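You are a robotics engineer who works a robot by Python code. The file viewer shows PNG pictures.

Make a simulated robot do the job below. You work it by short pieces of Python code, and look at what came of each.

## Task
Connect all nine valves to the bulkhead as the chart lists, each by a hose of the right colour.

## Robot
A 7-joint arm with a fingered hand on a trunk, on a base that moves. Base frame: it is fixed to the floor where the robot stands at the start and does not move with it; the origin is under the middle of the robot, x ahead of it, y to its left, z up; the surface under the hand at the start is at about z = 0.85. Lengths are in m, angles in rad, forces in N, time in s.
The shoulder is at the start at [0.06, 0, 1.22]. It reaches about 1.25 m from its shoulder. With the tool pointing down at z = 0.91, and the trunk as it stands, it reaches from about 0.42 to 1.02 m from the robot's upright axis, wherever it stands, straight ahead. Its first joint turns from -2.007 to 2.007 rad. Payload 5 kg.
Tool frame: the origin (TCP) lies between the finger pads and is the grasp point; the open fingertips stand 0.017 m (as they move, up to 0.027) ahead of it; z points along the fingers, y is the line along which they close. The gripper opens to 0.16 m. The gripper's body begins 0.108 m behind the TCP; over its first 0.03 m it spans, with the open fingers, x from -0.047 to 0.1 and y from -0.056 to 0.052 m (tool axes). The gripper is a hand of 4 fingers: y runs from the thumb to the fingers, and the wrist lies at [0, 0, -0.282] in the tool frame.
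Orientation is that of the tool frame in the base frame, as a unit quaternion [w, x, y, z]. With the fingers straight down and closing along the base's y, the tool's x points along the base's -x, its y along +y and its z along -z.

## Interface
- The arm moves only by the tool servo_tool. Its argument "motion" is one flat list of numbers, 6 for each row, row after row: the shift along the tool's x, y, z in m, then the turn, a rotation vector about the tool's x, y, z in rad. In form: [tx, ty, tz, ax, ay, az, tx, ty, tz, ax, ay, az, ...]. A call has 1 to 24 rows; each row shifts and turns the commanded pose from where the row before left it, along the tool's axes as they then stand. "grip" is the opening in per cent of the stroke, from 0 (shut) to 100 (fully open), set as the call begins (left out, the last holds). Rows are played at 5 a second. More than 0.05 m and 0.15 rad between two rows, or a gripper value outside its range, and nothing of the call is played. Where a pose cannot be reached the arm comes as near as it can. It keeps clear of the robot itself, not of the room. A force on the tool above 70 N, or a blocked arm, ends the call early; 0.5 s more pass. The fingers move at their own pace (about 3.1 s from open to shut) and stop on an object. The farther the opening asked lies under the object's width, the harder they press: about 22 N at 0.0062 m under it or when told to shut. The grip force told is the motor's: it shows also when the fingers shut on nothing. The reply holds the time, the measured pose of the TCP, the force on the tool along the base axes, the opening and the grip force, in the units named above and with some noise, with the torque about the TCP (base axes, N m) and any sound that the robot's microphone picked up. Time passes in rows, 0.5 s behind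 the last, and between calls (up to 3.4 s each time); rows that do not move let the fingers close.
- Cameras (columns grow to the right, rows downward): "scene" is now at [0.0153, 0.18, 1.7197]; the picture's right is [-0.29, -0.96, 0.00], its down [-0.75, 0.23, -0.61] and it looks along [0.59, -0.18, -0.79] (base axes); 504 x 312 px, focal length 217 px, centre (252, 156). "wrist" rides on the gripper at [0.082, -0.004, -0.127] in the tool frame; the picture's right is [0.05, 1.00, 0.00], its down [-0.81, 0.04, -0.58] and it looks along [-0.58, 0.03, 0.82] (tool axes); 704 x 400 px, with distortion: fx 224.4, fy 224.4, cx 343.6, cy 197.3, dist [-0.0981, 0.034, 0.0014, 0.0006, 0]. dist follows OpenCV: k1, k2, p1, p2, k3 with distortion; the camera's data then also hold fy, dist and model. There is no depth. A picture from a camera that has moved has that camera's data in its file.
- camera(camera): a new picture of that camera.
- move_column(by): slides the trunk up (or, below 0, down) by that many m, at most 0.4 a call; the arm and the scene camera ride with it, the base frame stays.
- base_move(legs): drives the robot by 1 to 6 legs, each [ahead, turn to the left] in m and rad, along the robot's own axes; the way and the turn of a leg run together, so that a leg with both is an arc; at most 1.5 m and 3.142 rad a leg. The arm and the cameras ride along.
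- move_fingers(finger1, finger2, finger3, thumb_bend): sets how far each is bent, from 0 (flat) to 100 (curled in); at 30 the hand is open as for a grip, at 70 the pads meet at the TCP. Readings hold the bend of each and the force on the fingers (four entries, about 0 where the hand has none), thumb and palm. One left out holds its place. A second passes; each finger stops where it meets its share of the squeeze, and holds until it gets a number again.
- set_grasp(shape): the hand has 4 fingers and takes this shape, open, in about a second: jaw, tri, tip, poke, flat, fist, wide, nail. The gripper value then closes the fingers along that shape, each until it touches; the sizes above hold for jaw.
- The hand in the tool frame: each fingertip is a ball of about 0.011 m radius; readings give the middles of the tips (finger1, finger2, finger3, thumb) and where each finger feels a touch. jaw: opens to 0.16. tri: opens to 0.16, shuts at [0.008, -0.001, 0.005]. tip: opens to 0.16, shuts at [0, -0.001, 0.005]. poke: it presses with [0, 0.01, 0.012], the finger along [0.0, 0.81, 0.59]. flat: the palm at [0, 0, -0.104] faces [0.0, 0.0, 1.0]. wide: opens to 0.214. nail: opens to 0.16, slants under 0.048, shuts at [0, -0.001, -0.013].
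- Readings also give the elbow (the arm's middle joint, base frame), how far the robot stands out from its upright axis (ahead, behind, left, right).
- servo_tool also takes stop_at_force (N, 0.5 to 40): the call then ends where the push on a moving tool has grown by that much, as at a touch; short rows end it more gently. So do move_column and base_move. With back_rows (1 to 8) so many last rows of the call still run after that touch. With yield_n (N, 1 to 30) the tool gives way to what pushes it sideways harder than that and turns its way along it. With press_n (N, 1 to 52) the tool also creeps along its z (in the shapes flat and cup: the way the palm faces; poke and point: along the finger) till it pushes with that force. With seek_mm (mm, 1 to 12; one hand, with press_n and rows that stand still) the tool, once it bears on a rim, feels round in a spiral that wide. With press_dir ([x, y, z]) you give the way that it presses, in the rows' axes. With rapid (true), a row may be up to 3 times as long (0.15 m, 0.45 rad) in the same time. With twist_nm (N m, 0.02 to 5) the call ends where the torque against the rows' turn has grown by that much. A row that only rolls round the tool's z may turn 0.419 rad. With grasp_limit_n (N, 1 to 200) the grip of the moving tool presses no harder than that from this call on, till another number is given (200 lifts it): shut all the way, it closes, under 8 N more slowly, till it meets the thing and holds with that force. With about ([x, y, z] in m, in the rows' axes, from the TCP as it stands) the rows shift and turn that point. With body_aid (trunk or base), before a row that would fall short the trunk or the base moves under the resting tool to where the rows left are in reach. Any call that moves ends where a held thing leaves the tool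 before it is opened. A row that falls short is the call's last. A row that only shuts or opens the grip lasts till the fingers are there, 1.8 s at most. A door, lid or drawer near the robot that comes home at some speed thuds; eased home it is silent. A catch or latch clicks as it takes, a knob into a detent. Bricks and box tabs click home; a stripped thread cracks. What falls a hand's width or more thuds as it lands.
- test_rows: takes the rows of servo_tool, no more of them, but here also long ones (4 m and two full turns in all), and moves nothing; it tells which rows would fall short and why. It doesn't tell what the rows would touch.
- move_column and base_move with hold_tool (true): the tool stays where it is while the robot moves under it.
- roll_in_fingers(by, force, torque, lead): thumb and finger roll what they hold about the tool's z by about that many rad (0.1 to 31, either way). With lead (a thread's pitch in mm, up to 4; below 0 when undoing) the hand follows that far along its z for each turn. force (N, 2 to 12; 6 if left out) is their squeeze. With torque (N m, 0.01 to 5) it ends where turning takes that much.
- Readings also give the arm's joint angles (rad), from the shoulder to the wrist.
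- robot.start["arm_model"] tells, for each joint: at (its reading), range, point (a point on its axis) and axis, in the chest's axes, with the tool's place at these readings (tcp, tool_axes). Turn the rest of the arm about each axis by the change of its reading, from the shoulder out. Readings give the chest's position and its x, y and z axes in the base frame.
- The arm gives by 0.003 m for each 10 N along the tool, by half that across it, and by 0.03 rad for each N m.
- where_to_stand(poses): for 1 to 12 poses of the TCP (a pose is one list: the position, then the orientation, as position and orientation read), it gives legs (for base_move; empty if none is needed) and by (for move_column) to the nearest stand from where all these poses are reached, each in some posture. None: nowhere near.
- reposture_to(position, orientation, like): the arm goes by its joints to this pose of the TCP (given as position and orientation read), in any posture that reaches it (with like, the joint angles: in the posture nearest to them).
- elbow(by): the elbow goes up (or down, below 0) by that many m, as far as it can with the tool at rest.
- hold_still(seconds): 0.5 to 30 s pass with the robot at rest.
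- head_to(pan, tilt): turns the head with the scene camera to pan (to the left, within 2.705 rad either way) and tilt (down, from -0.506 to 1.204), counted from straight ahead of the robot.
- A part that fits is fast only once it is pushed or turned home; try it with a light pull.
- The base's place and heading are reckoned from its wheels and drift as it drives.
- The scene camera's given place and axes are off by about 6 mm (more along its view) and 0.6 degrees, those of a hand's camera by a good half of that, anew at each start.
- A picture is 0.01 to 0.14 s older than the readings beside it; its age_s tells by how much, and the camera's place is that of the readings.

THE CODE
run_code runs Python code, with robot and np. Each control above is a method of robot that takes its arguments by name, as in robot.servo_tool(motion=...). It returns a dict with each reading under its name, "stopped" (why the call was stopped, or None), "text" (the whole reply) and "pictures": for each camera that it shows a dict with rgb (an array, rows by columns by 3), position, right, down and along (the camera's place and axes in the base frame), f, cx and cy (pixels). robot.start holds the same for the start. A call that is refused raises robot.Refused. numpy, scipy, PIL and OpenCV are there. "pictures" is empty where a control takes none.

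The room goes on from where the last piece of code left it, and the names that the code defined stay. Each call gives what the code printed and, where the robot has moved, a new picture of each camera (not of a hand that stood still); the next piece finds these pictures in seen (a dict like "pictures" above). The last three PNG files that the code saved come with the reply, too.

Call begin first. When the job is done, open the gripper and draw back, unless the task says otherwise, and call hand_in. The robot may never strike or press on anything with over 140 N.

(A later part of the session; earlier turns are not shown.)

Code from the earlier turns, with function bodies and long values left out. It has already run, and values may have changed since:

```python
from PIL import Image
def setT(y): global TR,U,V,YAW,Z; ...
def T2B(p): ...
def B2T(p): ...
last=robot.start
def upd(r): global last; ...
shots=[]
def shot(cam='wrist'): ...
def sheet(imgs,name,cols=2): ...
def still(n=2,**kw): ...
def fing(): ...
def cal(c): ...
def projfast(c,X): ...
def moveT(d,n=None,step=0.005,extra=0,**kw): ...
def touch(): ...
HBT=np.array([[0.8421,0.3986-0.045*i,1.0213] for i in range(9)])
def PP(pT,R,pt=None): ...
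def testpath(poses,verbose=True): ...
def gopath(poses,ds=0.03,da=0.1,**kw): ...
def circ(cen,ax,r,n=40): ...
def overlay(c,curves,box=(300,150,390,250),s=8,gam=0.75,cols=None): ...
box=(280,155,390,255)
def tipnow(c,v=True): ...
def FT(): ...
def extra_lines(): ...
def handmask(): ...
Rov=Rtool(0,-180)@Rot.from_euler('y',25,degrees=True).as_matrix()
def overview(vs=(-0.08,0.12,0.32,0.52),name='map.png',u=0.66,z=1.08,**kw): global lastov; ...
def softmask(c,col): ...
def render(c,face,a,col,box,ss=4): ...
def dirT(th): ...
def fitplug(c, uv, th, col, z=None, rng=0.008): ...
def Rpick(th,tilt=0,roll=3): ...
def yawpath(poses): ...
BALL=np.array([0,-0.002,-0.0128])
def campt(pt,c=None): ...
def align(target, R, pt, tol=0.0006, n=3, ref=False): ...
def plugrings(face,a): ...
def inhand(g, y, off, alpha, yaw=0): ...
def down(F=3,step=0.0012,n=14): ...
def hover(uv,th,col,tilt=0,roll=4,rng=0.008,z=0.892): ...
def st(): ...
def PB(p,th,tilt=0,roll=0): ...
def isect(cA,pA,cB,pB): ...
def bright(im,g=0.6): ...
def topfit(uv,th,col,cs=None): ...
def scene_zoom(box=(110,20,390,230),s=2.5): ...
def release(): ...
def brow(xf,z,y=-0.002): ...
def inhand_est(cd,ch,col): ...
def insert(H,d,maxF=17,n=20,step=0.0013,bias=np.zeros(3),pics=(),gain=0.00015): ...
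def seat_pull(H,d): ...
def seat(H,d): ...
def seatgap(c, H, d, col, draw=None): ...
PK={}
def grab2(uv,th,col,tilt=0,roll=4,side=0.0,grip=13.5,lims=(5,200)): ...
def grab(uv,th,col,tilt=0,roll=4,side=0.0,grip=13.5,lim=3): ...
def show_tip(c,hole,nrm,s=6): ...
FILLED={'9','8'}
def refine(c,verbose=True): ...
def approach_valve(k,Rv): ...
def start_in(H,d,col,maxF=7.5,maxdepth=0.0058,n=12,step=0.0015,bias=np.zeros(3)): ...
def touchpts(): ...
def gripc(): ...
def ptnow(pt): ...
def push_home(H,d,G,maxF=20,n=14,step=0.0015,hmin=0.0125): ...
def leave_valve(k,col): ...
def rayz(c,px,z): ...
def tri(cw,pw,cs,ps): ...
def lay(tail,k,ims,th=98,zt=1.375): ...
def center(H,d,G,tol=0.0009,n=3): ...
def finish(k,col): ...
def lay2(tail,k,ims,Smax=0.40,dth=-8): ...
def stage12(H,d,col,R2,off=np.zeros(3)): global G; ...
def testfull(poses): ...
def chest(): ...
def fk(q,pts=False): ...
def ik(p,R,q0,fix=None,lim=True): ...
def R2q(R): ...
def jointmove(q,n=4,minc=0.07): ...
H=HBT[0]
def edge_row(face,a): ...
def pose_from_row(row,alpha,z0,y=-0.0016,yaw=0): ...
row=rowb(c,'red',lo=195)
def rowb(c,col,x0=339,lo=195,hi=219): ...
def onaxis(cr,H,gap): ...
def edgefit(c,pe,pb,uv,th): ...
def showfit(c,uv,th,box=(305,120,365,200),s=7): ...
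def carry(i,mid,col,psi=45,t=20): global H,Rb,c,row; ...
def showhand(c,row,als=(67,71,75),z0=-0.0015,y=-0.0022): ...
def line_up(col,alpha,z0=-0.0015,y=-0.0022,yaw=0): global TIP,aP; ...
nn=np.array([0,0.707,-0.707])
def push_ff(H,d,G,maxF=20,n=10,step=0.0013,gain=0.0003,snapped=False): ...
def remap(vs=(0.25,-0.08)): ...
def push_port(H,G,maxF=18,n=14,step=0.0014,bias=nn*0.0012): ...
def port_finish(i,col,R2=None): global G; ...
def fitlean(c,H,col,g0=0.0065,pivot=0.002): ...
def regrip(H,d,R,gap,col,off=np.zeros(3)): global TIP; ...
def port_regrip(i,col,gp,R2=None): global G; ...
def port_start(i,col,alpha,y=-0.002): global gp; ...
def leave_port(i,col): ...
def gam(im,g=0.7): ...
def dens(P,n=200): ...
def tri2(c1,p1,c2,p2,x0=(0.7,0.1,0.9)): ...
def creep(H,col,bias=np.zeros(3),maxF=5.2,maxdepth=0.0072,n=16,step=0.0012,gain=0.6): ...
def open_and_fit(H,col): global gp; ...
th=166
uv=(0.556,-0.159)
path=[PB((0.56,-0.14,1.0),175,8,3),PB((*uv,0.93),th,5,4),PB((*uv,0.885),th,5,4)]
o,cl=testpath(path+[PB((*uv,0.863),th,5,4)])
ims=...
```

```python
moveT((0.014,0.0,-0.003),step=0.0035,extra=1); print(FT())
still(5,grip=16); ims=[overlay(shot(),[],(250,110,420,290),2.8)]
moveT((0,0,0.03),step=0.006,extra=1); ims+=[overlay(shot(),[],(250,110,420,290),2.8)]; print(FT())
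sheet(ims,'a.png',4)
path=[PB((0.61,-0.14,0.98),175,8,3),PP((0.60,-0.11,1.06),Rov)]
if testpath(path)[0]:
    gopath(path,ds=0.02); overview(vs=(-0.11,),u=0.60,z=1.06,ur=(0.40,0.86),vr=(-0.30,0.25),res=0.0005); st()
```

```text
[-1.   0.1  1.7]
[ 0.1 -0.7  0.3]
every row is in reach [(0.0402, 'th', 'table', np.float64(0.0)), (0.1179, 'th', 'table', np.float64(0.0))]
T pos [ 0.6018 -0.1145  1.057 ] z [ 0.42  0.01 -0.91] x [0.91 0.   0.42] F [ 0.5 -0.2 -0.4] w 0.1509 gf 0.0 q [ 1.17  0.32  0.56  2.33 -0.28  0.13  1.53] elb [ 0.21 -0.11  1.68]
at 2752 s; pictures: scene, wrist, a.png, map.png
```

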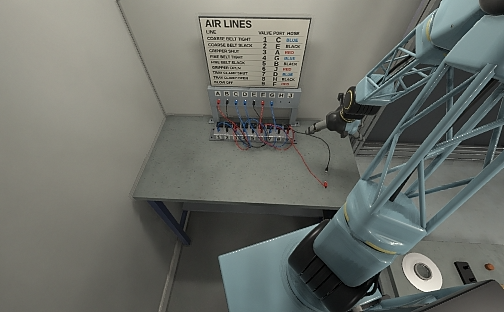

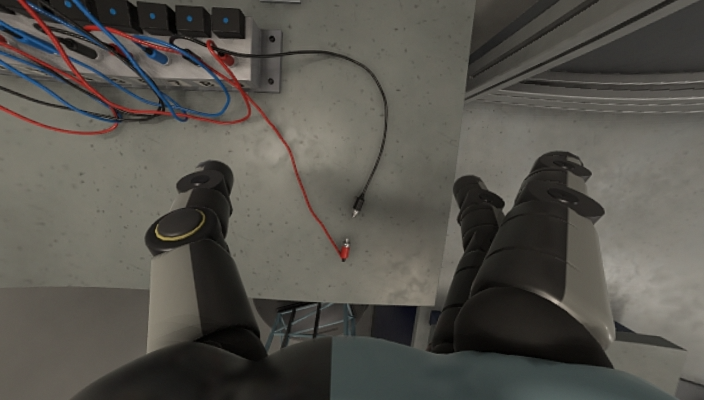

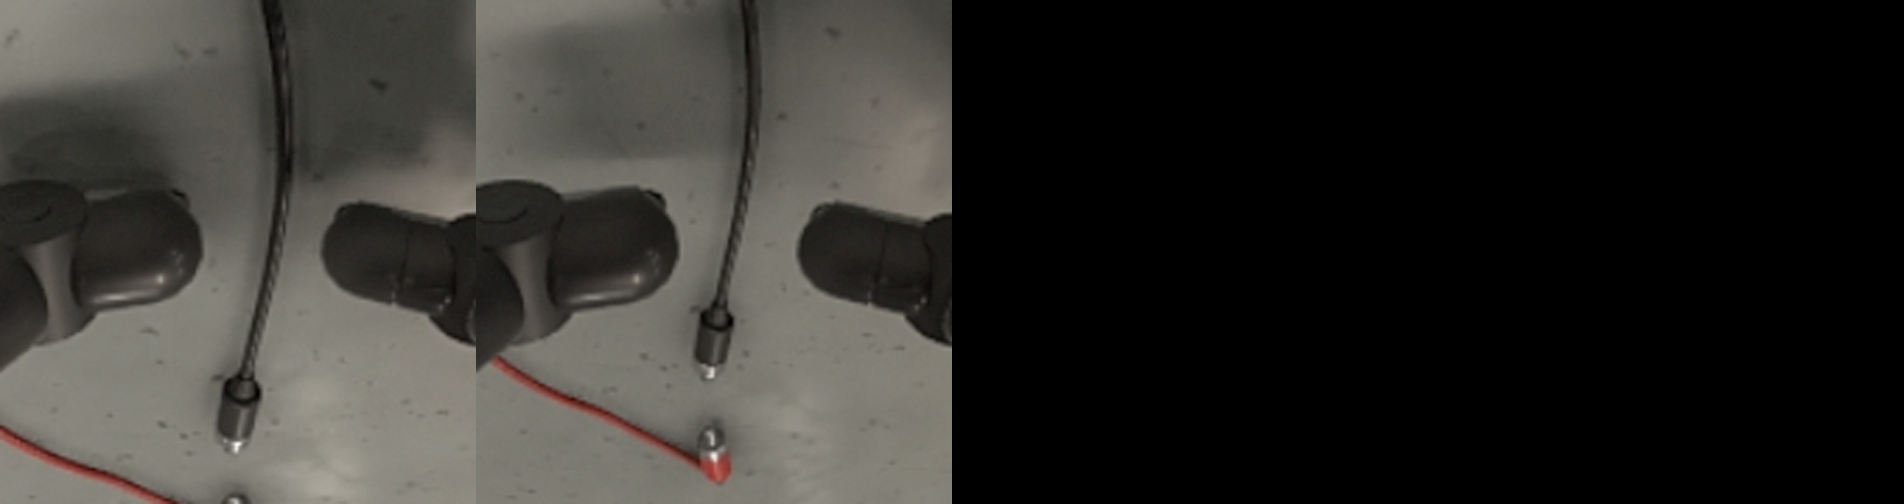

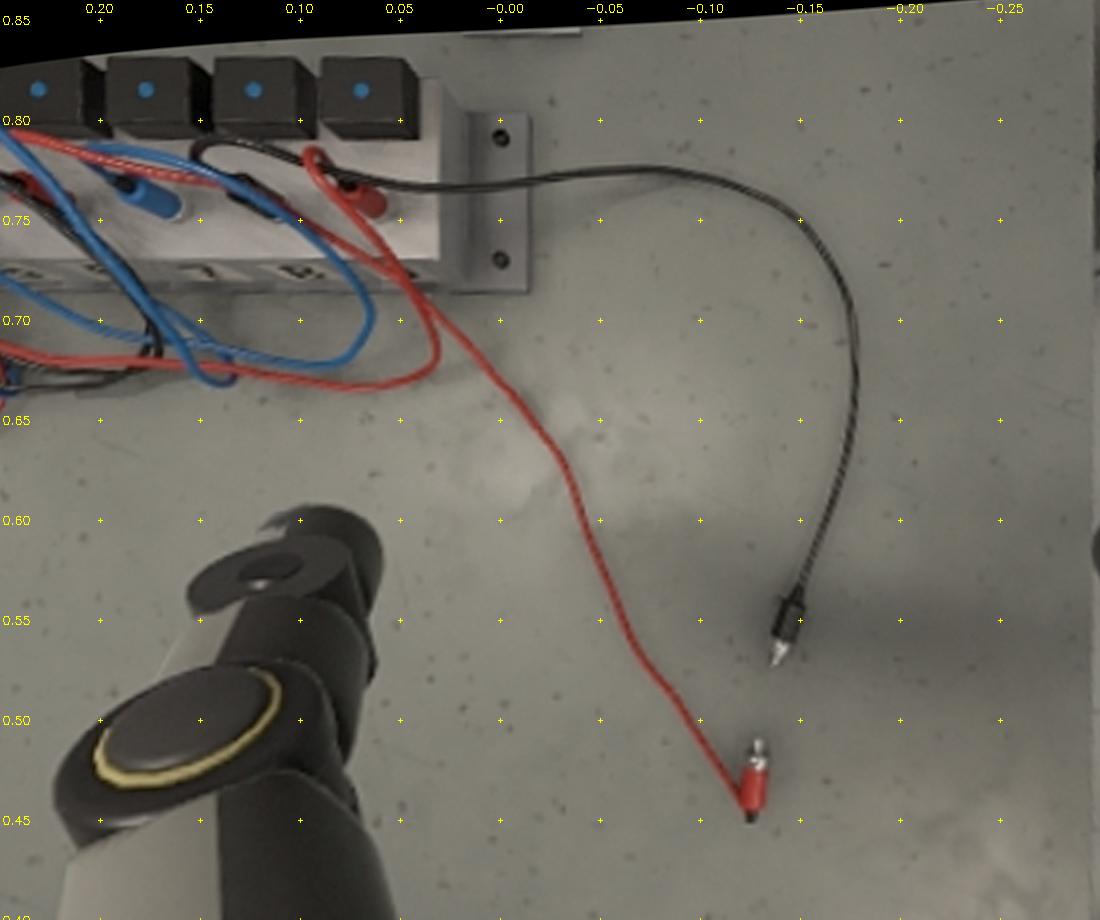

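```python
col='black'; uv=(0.551,-0.1445); th=160
path=[PB((0.56,-0.135,1.0),th+8,15,3),PB((uv[0],uv[1],0.94),th,20,6)]
o,cl=testpath(path+[PB((uv[0],uv[1],0.862),th,20,6.5)])
if o:
    gopath(path,ds=0.03,grip=15)
    uv2,th2,q,ims=hover(uv,th,col,20,6.5); st()
    c=shots[-1]; sheet(showfit(c,uv2,th2),'a.png',2)
```

```text
every row is in reach [(0.1379, 'th', 'table', np.float64(1.0)), (0.0768, 'th', 'table', np.float64(1.0)), (-0.0016, 'th', 'table', np.float64(1.0))]
fit [ 0.553  -0.1457] 160.2 0.78
T pos [ 0.5439 -0.1461  0.8799] z [-0.35  0.02 -0.94] x [ 0.87 -0.36 -0.33] F [-0.7  0.4  0.9] w 0.0233 gf 0.0 q [ 0.83  0.8   0.25  1.93 -0.35  0.82  1.96] elb [ 0.4  -0.15  1.54]
at 2756 s; pictures: scene, wrist, a.png
```

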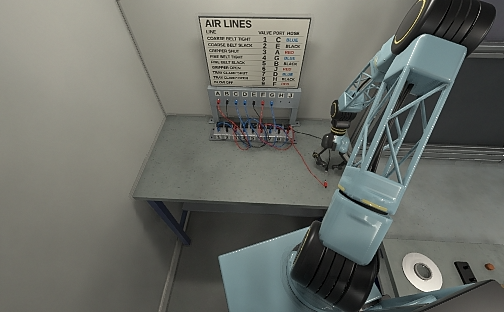

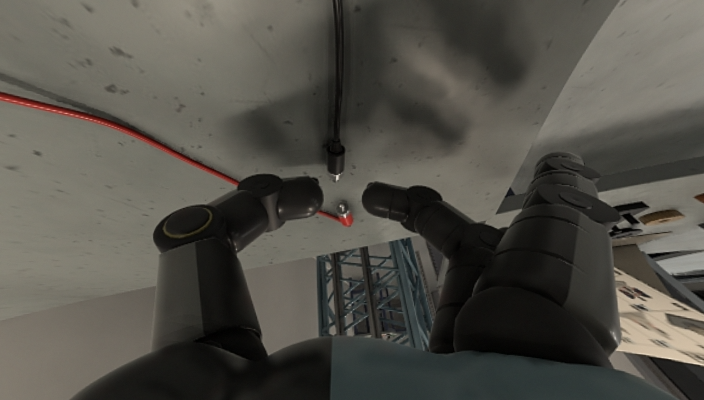

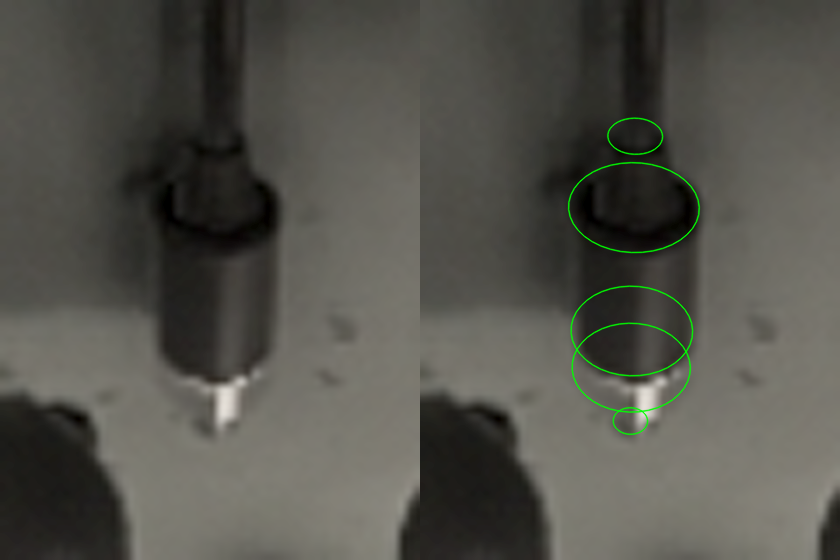

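```python
uv,th=edgefit(c,(335.3,173.6),(335.7,139.6),uv2,th2)
def grab3(uv,th,col,tilt=20,roll=6.5,grip=13,lim=3,want=210.0):
    R=Rpick(th,tilt,roll); still(2,grip=grip); uv=np.array(uv,float); ims=[]
    for k in range(3):
        c,e=align([uv[0],uv[1],0.870],R,BALL,tol=0.001,n=2)
        F=down(); c=shot(); r=rowb(c,col,x0=337,lo=199,hi=217); print('down',campt(BALL,c),F,round(r,1)); ims+=[overlay(c,[],box,4)]
        if abs(r-want)<2.2 or k==2: break
        uv=uv-dirT(th)[:2]*np.clip((want-r)*0.0010,-0.004,0.004); moveT((0,0,0.005),n=2)
    still(6,grip=0,grasp_limit_n=lim); c=shot(); ims+=[overlay(c,[],box,4)]; print('shut',last['finger forces'],FT(),round(rowb(c,col),1)); touch()
    PK.clear(); PK.update(col=col,tilt=tilt,down=c)
    r=moveT((0,0,0.016),step=0.004,extra=2); ims+=[overlay(shot(),[],box,4)]
    if r.get('stopped') or min(last['finger forces'][1],last['finger forces'][4])<0.8:
        print('NO HOLD'); fing(); return False,ims
    for f in (5,8,12,200): still(3,grip=0,grasp_limit_n=f)
    upd(robot.move_fingers(finger1=0,finger3=0)); c=shot(); PK['held']=c; print('held',last['finger forces'],round(rowb(c,col),1)); touch(); ims+=[overlay(c,[],box,4)]
    return last['finger forces'][1]>5,ims
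ok,ims=grab3(uv,th,col); print(ok); sheet(ims,'a.png',4)
```

```text
edgefit [  0.5524  -0.1458 160.4719] [ 0.    0.01 -0.   -0.03]
down [ 0.5516 -0.1456  0.865 ] [-0.7  0.7  3.2] 206.0
down [ 0.5562 -0.1471  0.8646] [-1.   0.7  3.9] 211.1
shut [0.8, 2.6, 0.0, 0.0, 4.2, 0.1] [0.3 0.7 3.2] 211.2
    touch: [[0.0342, 0.1119, 0.0028], [0.0011, 0.0045, -0.0077], -, [0.0023, -0.0103, -0.0062]]
held [0.0, 8.4, 0.0, 0.0, 8.3, 0.0] 208.8
    touch: [-, [-0.0007, 0.0042, -0.0017], -, [-0.0014, -0.0072, -0.0022]]
True
at 2775 s; pictures: scene, wrist, a.png
```

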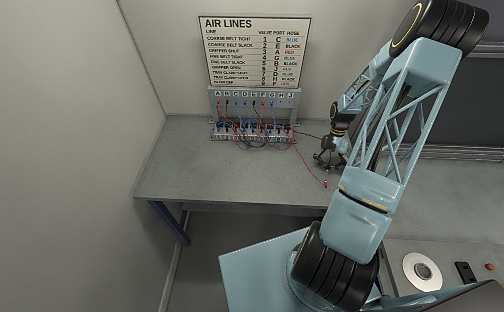

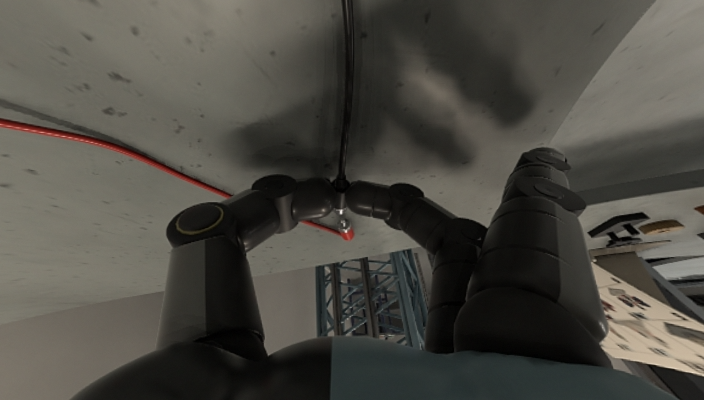

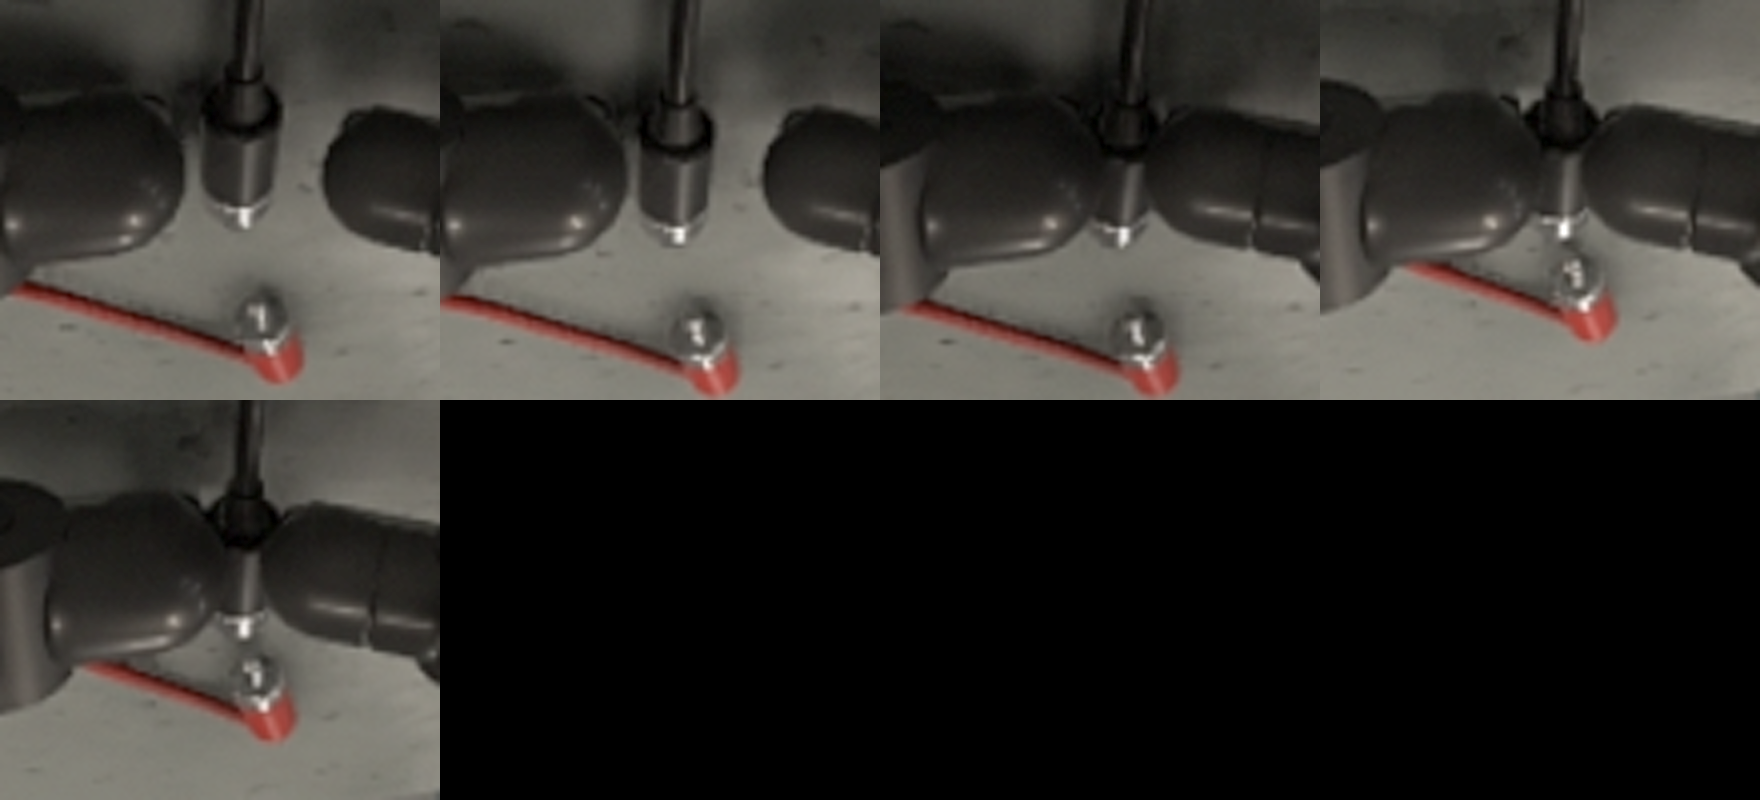

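```python
c=carry(7,[PB((0.558,-0.13,0.95),th,20,3),PB((0.56,-0.04,1.06),225,20,0),PB((0.60,0.015,1.11),285,20,0),PB((0.645,0.04,1.12),330,20,0)],col)
if c is not None: sheet(showhand(c,row),'a.png',4); Image.fromarray(scene_zoom((190,60,350,205),6)).save('b.png')
```

```text
every row is in reach [(0.0152, 'th', 'table', np.float64(0.0)), (0.0879, 'th', 'table', np.float64(0.0)), (0.1087, 'f3', 'plate', np.float64(1.0)), (0.101, 'f3', 'plate', np.float64(0.46)), (0.1017, 'f3', 'chart', np.float64(1.0)), (0.0451, 'f3', 'plate', np.float64(1.0))]
T pos [0.7761 0.0923 1.0147] z [ 0.34  0.67 -0.66] x [-0.94  0.24 -0.24] F [-0.2  0.3  0.6] w 0.1225 gf 8.4 q [ 1.39  1.3   1.3   1.89 -0.84  0.47 -1.03] elb [ 0.34 -0.37  1.34]
[] [0.0, 8.4, 0.0, 0.0, 8.3, 0.1]
    touch: [-, [0.0, 0.0042, -0.0018], -, [0.0005, -0.0082, -0.0023]]
row 208.50232049403508
at 2791 s; pictures: scene, wrist, a.png, b.png
```

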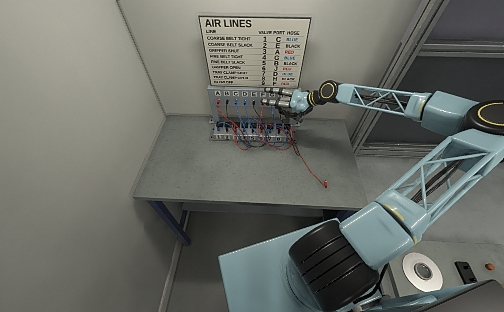

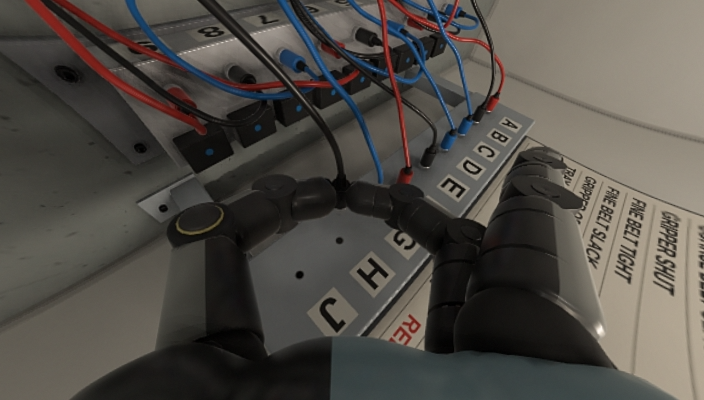

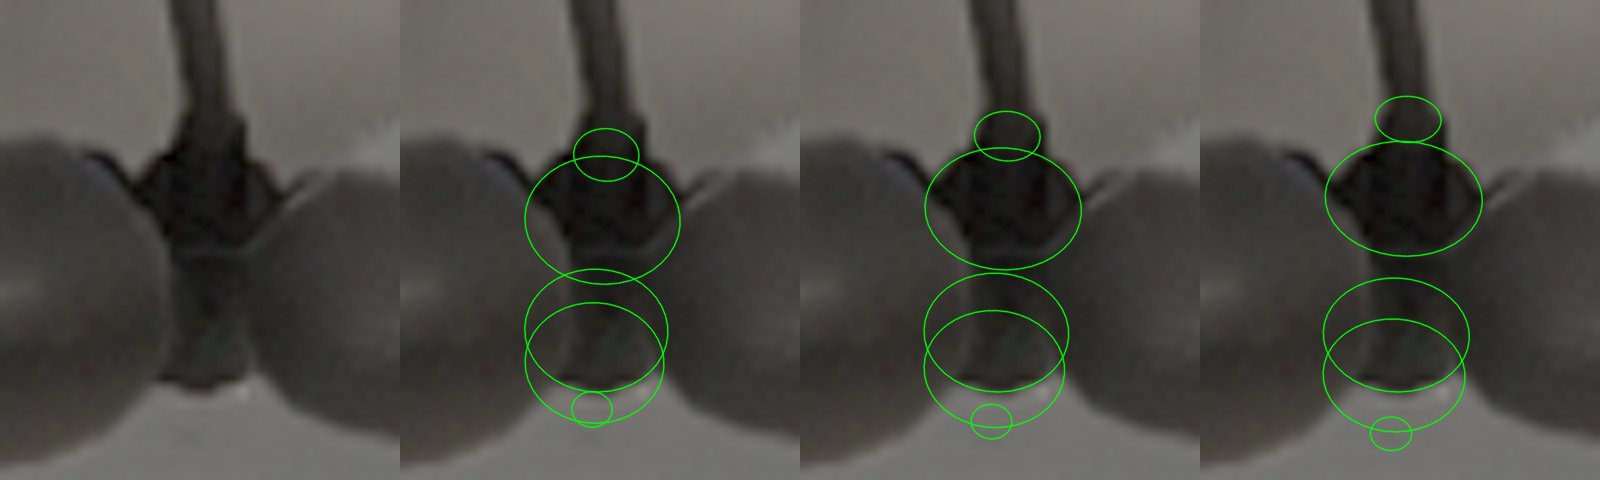

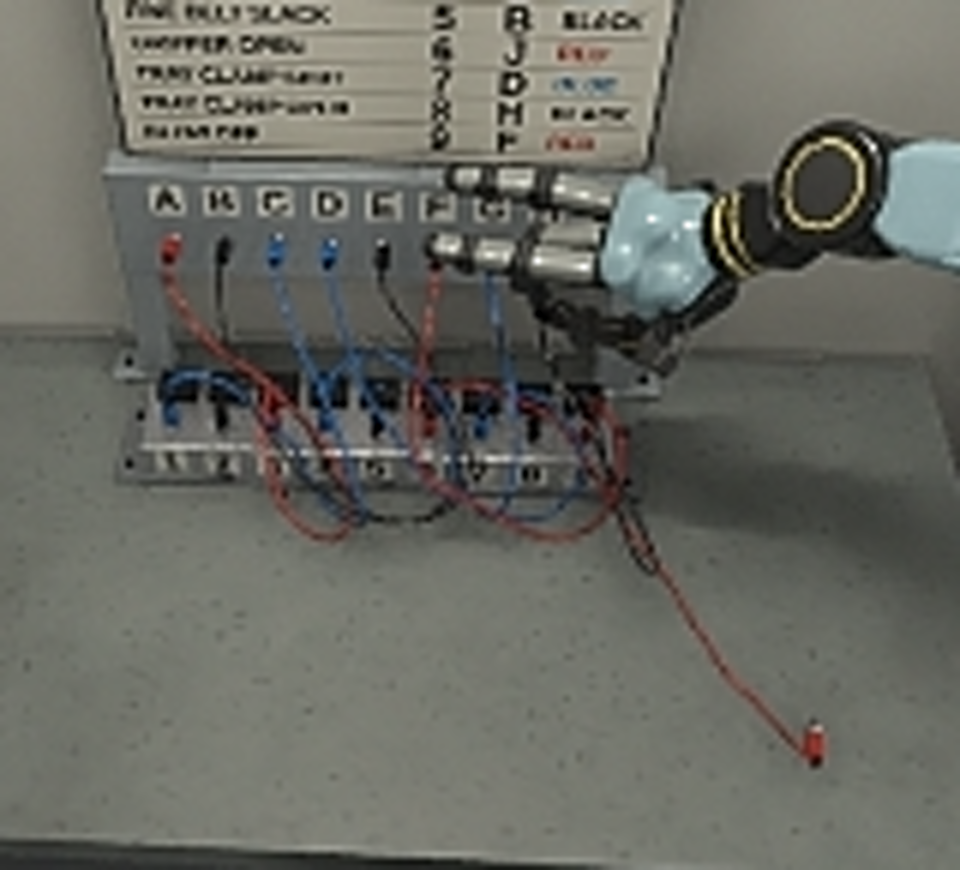

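```python
cref_far=refine(c); 
c=line_up(col,73,y=-0.0019); cref=refine(c); ims=show_tip(c,H,U,s=6); still(3); print(FT())
if np.linalg.norm(FT())<1.5:
    c,depth,slip,log=creep(H,col,bias=nn*0.0003)
    print('gap',seatgap(c,H,(1,0,0),col)); touch()
    ims+=show_tip(c,H,U,s=6)[1:]
    sheet([overlay(x,[],(315,165,365,225),6,gam=0.6) for x in log[-12:]],'b.png',6)
sheet(ims,'a.png',3)
```

```text
refine HJ res 0.09 d [ 0.0001 -0.0007 -0.0003] [ 0.0002  0.0005 -0.0016]
[-0.0292 -0.0019  0.0074]
[(0.0098, 'f3', 'chart'), (0.0135, 'palm', 'plate'), (0.0161, 'th', 'plate')]
[ 0.3 -0.8  0.6]
[-0.0006  0.0014  0.0002] [ 0.6  0.2 -1.1] row 208.5
refine J res 0.04 d [-0.0001 -0.0005 -0.0005] [-0.0001  0.0011 -0.0008]
[-0.0034 -0.0014 -0.0002]
refine J res 0.04 d [-0.0001 -0.0005 -0.0005] [-0.0001  0.0011 -0.0008]
[ 0.2 -0.2  0.1]
0 [-2.5 -0.9 -0.6] [-0.   0.2 -0.4] 9.0 [8.3, 8.4] []
1 [-1.1  0.1  0.1] [ 0.1 -0.  -0.2] -0.0 [8.4, 8.5] []
2 [-1.  -0.2  0.4] [0.2 0.  0.1] -0.0 [8.3, 8.4] []
3 [ 1.7  0.8 -0.5] [-0.1 -0.1  0.2] -0.0 [8.4, 8.4] []
4 [ 2.2  0.8 -0.4] [-0.1 -0.2 -0.6] -0.8 [8.4, 8.3] []
5 [ 2.8  0.8 -0.2] [-1.7  0.4  0. ] -0.8 [8.7, 8.2] []
6 [ 4.   0.2 -0.1] [-3.1  1.5  0.6] -0.9 [9.7, 8.3] []
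7 [ 4.8 -0.1  0.3] [-3.2  0.3  0.3] -2.1 [9.1, 8.4] []
gap 0.00858550856758743
    touch: [-, [0.0007, 0.0042, -0.001], -, [0.0022, -0.0087, -0.0024]]
at 2804 s; pictures: scene, wrist, b.png, a.png
```

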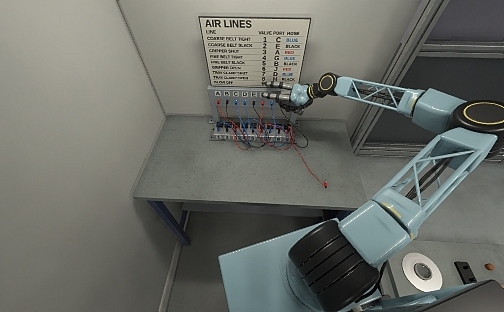

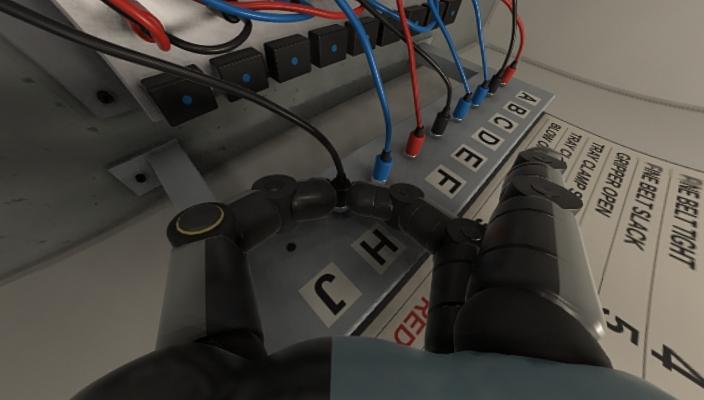

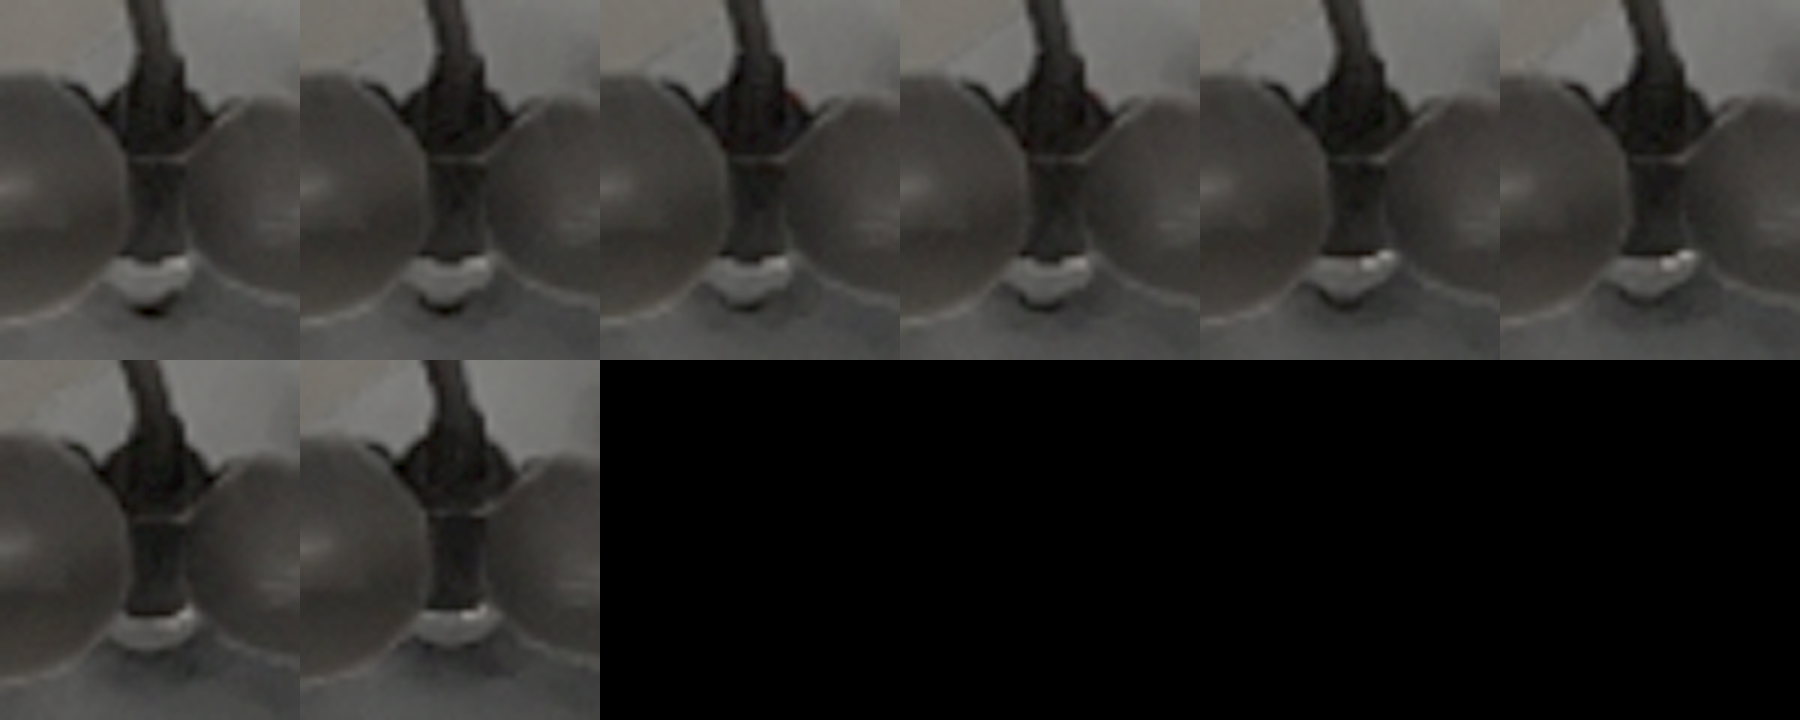

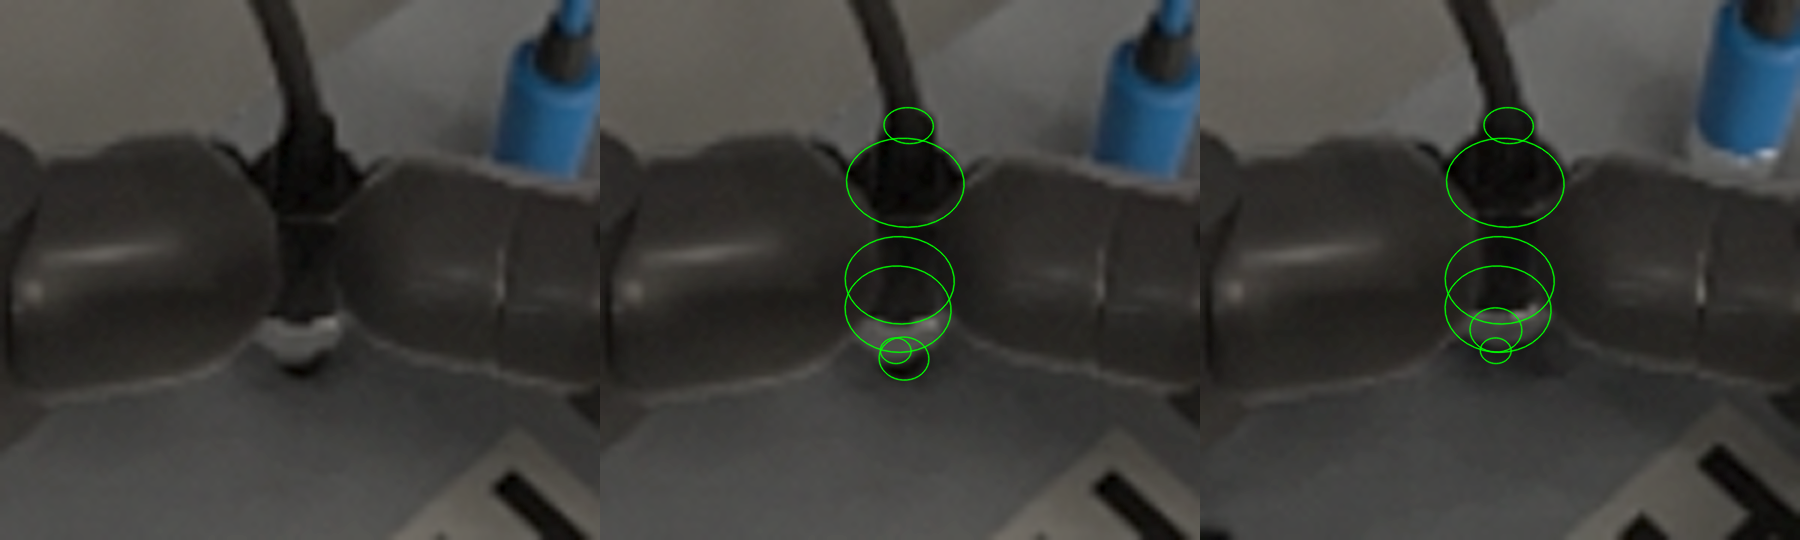

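```python
r00=208.5; log=[]
for k in range(5):
    F=FT(); Fl=F.copy(); Fl[0]=0; t=tipnow(shot(),False)-H
    lat=np.clip((nn*0.001-np.array([0,t[1],t[2]]))*0.5,-0.0005,0.0005)+np.clip(Fl*0.0002*(np.linalg.norm(Fl)>1.0),-0.0006,0.0006)
    moveT(np.array([0.0008,0,0])+lat,n=1,extra=3)
    c=shot(); t=tipnow(c,False)-H; r=rowb(c,col,lo=200); g=seatgap(c,H,(1,0,0),col); log.append(c)
    print(k,(t*1000).round(1),FT(),round(r-r00,1),'gap',round(g*1000,1),[last['finger forces'][j] for j in (1,2,4)],extra_lines())
    if g<0.0070 or r-r00<-4.2 or FT()[0]<-6: break
touch()
sheet([overlay(x,[],(315,165,365,225),7,gam=0.6) for x in log],'b.png',5)
```

```text
0 [4.9 0.3 0.2] [-3.7 -0.6 -0.6] -1.7 gap 8.4 [8.8, 0.0, 9.4] []
1 [ 7.3  0.6 -0.9] [-3.5  0.7  0.2] -2.4 gap 8.6 [9.4, 0.0, 8.4] []
2 [ 7.4  0.5 -0.9] [-4.3  0.9  0.3] -2.3 gap 8.4 [9.4, 0.0, 8.6] []
3 [ 9.3  0.5 -0.8] [-2.9  0.9  0.5] -4.2 gap 9.0 [7.9, 0.0, 7.6] []
    touch: [-, [0.0013, 0.0036, -0.0011], -, [0.0034, -0.008, -0.0016]]
at 2808 s; pictures: scene, wrist, b.png
```

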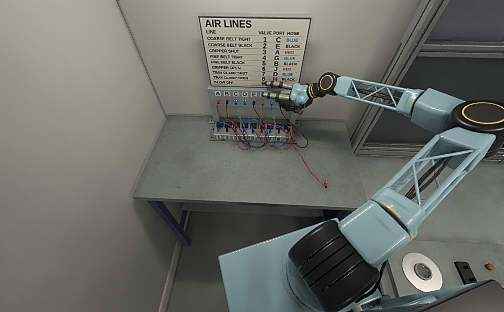

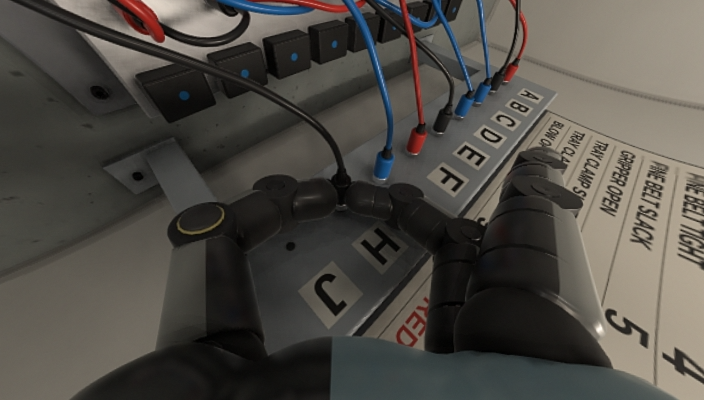

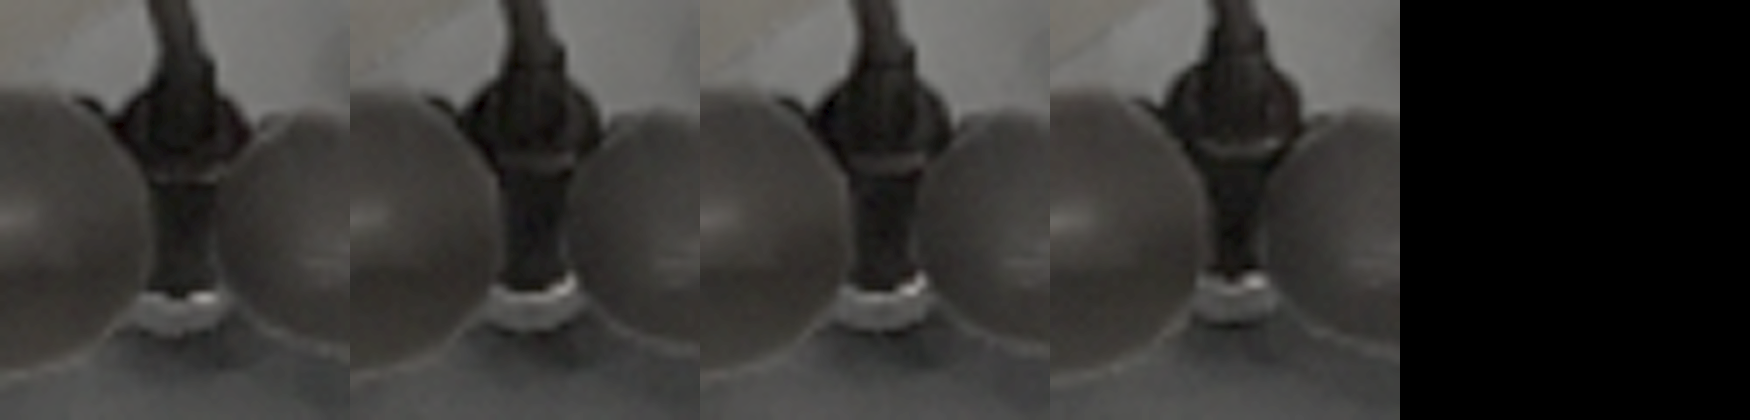

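```python
def rawgap(c,Hh,col,fill):
    global FILLED
    sv=set(FILLED); FILLED.clear(); FILLED.update(fill); cr=refine(c,False); FILLED.clear(); FILLED.update(sv); return cr
base=set('123456789')
cands={}
for s in shots[-420:]:
    if s['rgb'].shape[1]!=704: continue
    p=B2T(s['tp']+s['tR']@np.array([-0.025,-0.002,0.007]))
    for i in (4,5,6,7):
        d=p-HBT[i]
        if abs(d[1])<0.004 and abs(d[2])<0.004 and d[0]>-0.004: cands.setdefault(i,[]).append((s['id'],round(d[0]*1000,1)))
for i in cands: print(i,cands[i])
```

```text
4 [(974, np.float64(-3.6)), (975, np.float64(-3.6)), (976, np.float64(-3.6)), (977, np.float64(-3.3)), (978, np.float64(-0.8)), (979, np.float64(0.2)), (980, np.float64(1.7)), (981, np.float64(2.3)), (982, np.float64(4.4)), (983, np.float64(5.3)), (984, np.float64(5.8)), (985, np.float64(7.3)), (986, np.float64(8.0)), (987, np.float64(8.0))]
5 [(1048, np.float64(-2.5)), (1049, np.float64(-0.7)), (1050, np.float64(-2.1)), (1051, np.float64(-2.0)), (1052, np.float64(-0.7)), (1053, np.float64(1.6)), (1054, np.float64(0.7)), (1055, np.float64(3.3)), (1056, np.float64(3.9)), (1057, np.float64(4.8)), (1058, np.float64(4.5)), (1059, np.float64(5.0)), (1060, np.float64(6.1)), (1061, np.float64(6.2)), (1062, np.float64(10.1)), (1116, np.float64(-3.1)), (1117, np.float64(-3.0)), (1118, np.float64(-1.9)), (1119, np.float64(-1.3)), (1120, np.float64(0.6)), (1121, np.float64(1.0)), (1122, np.float64(1.3)), (1123, np.float64(1.6)), (1124, np.float64(4.0)), (1125, np.float64(4.0))]
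6 [(1163, np.float64(-3.2)), (1164, np.float64(-2.8)), (1165, np.float64(-2.7)), (1166, np.float64(-1.0)), (1167, np.float64(1.7)), (1168, np.float64(2.2)), (1169, np.float64(2.8)), (1170, np.float64(3.0)), (1171, np.float64(5.0)), (1172, np.float64(6.6)), (1173, np.float64(6.9)), (1174, np.float64(6.7)), (1175, np.float64(8.3)), (1176, np.float64(9.8)), (1177, np.float64(9.8))]
7 [(1233, np.float64(-3.9)), (1234, np.float64(-3.0)), (1235, np.float64(-2.0)), (1236, np.float64(-1.6)), (1237, np.float64(-0.5)), (1238, np.float64(1.7)), (1239, np.float64(1.7)), (1240, np.float64(1.8)), (1241, np.float64(1.8)), (1242, np.float64(3.4)), (1243, np.float64(3.4)), (1244, np.float64(3.4)), (1245, np.float64(3.4)), (1246, np.float64(5.2))]
at 2808 s; pictures: none, as the robot has not moved
```

```python
ims=[]
for sid,i,cl_,name in [(986,4,'black','E ok'),(1061,5,'red','F fail'),(1124,5,'red','F ok'),(1176,6,'blue','G ok'),(1240,7,'black','H a'),(1246,7,'black','H now')]:
    s=shots[sid]; cr=rawgap(s,HBT[i],cl_,base|set('ABCDEFGHJ'[:i]))
    sv=set(FILLED); FILLED.clear(); FILLED.update(base|set('ABCDEFGHJ'[:i])); g=seatgap(s,HBT[i],(1,0,0),cl_); FILLED.clear(); FILLED.update(sv)
    rings=[projfast(cr,r) for r in plugrings(T2B(HBT[i]-[0.0058,0,0]),U)]
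    print(name,round(g*1000,1))
    ims.append(overlay(s,rings[1:],(322,165,358,222),9,gam=0.55))
sheet(ims,'a.png',6)
```

```text
E ok 10.6
F fail 5.6
F ok 10.8
G ok 7.8
H a 8.4
H now 9.0
at 2808 s; pictures: a.png
```

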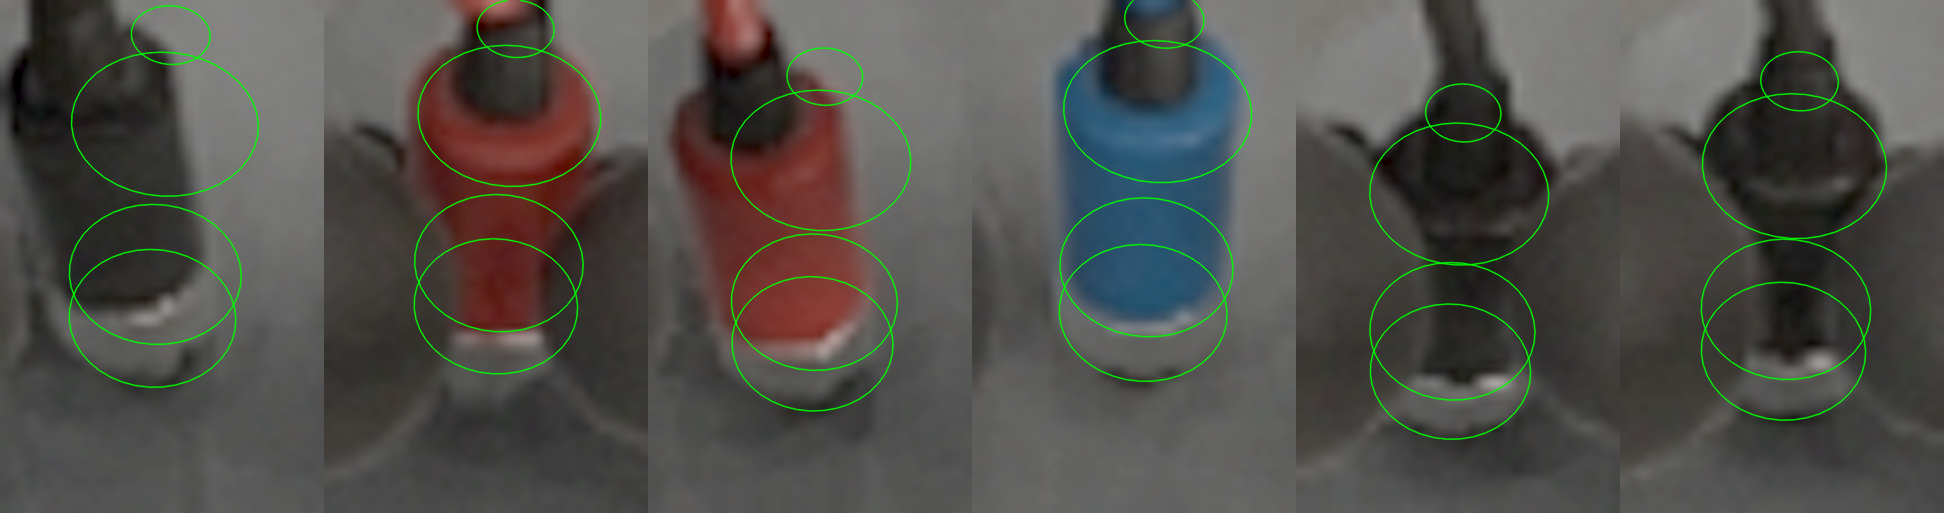

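```python
ims=open_and_fit(H,col); c=shots[-1]; cr=refine(c)
ims.append(overlay(c,[projfast(cr,r) for r in plugrings(T2B(H-[0.0058,0,0]),U)][1:],(305,150,375,220),8,gam=0.55))
sheet(ims,'a.png',3)
```

```text
open [-0.2  0.1  0. ] []
lean fit gap 0.0046 tilts [-5.5 10.3] q 0.71
grip point [-22.1   2.3  -4.4] axis [ 0.979 -0.095  0.179]
refine J res 0.05 d [ 0.0004 -0.0009  0.0005] [-0.0007 -0.0007 -0.0012]
at 2811 s; pictures: scene, wrist, a.png
```

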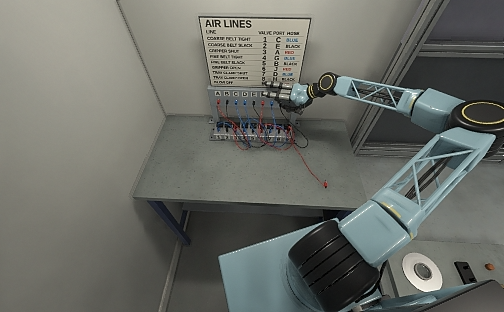

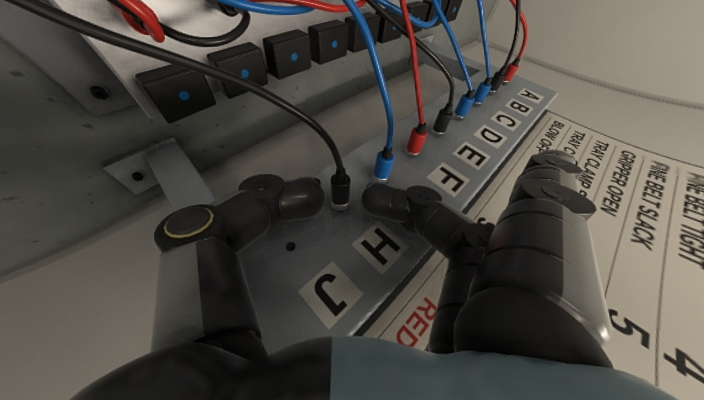

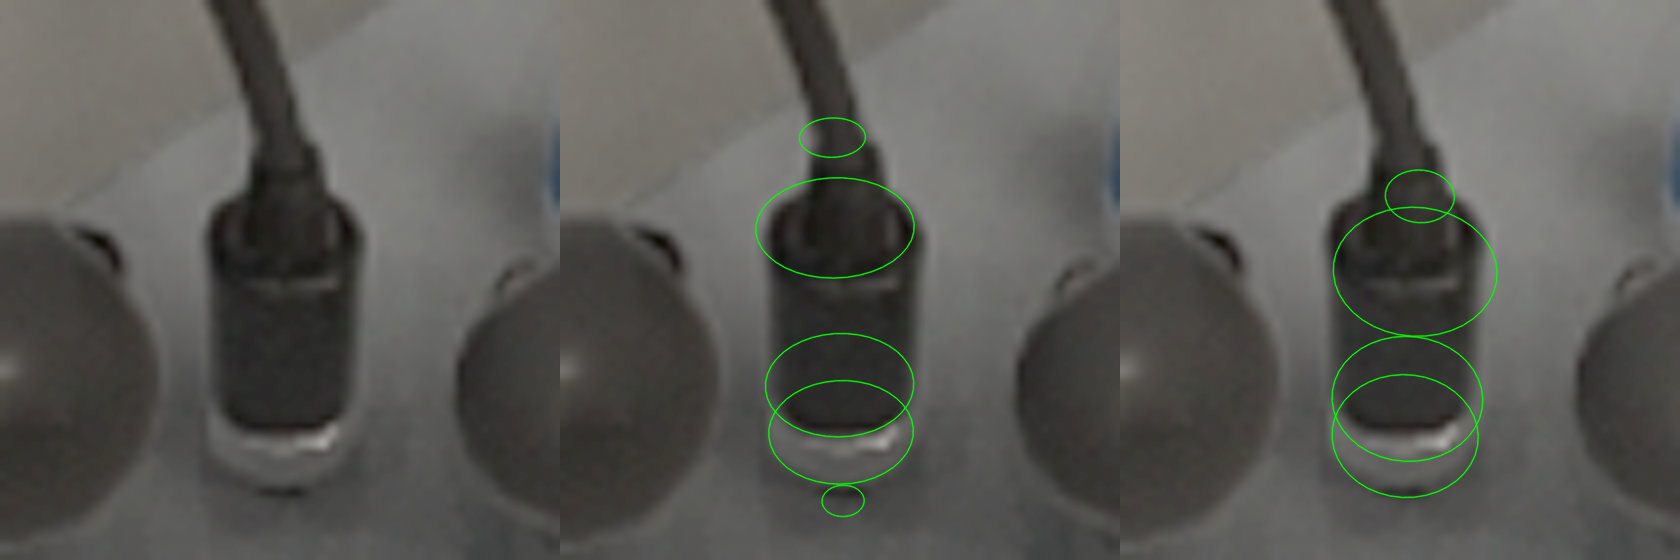

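```python
sn,ims=port_regrip(7,col,[-0.0238,0.0017,-0.003]); sheet(ims,'a.png',5); print(sn,FILLED)
```

```text
at [ 0.0004 -0.0008  0.0002] [ 0.7 -0.6  0.7] []
[0.1, 18.6, 0.0, 0.1, 18.1, 0.0] [-0.4  0.6  0.7]
    touch: [-, [-0.0006, 0.0053, -0.0124], -, [0.0, -0.0084, -0.0156]]
TIP [-0.0261 -0.0009 -0.0036]
G [-0.0003 -0.0015 -0.014 ] over axis [-24.1   0.5  -1.5]
0 [-23.8   0.5  -0.9] [-2.8  0.5  0.3] [0.1, 18.6, 0.0, 18.6, 0.0] []
1 [-23.5   0.5  -0.6] [-6.   0.1  0.5] [0.0, 18.6, 0.0, 19.2, 0.0] []
2 [-22.4   1.2  -1.2] [-7.2 -0.6 -0.4] [0.0, 18.8, 0.0, 19.8, 0.1] []
3 [-22.8   0.8  -0.5] [-9.5  0.4 -0. ] [0.0, 19.2, 0.0, 20.0, 0.1] []
4 [-22.4   0.9  -0.8] [-10.7  -0.1  -0.3] [0.1, 19.4, 0.0, 20.0, 0.0] []
5 [-18.9   0.9  -1.2] [-8.7 -0.4  0.2] [0.0, 19.8, 0.0, 19.9, 0.0] ['heard: snap']
6 [-16.7   0.6  -0.8] [-9.  -0.5  0.1] [0.0, 19.5, 0.1, 20.1, 0.0] []
7 [-16.5   0.5  -0.9] [-12.1  -0.5   0.2] [0.0, 19.8, 0.0, 20.3, 0.0] []
8 [-16.2   0.4  -0.9] [-15.2  -0.7  -0. ] [0.0, 20.3, 0.1, 21.3, 0.0] []
snap True
    touch: [-, [-0.0004, 0.0045, -0.0127], -, [0.0004, -0.008, -0.0148]]
open [-3.6 -0.4  0.4] []
gap 0.0028116457752458187 [ 0.9 -0.1  0.3] []
[-0.3  1.   0.4] []
True {'9', 'G', 'C', '7', '6', 'F', '4', '3', '8', '5', '2', '1', 'D', 'B', 'A', 'E', 'H'}
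at 2829 s; pictures: scene, wrist, a.png
```

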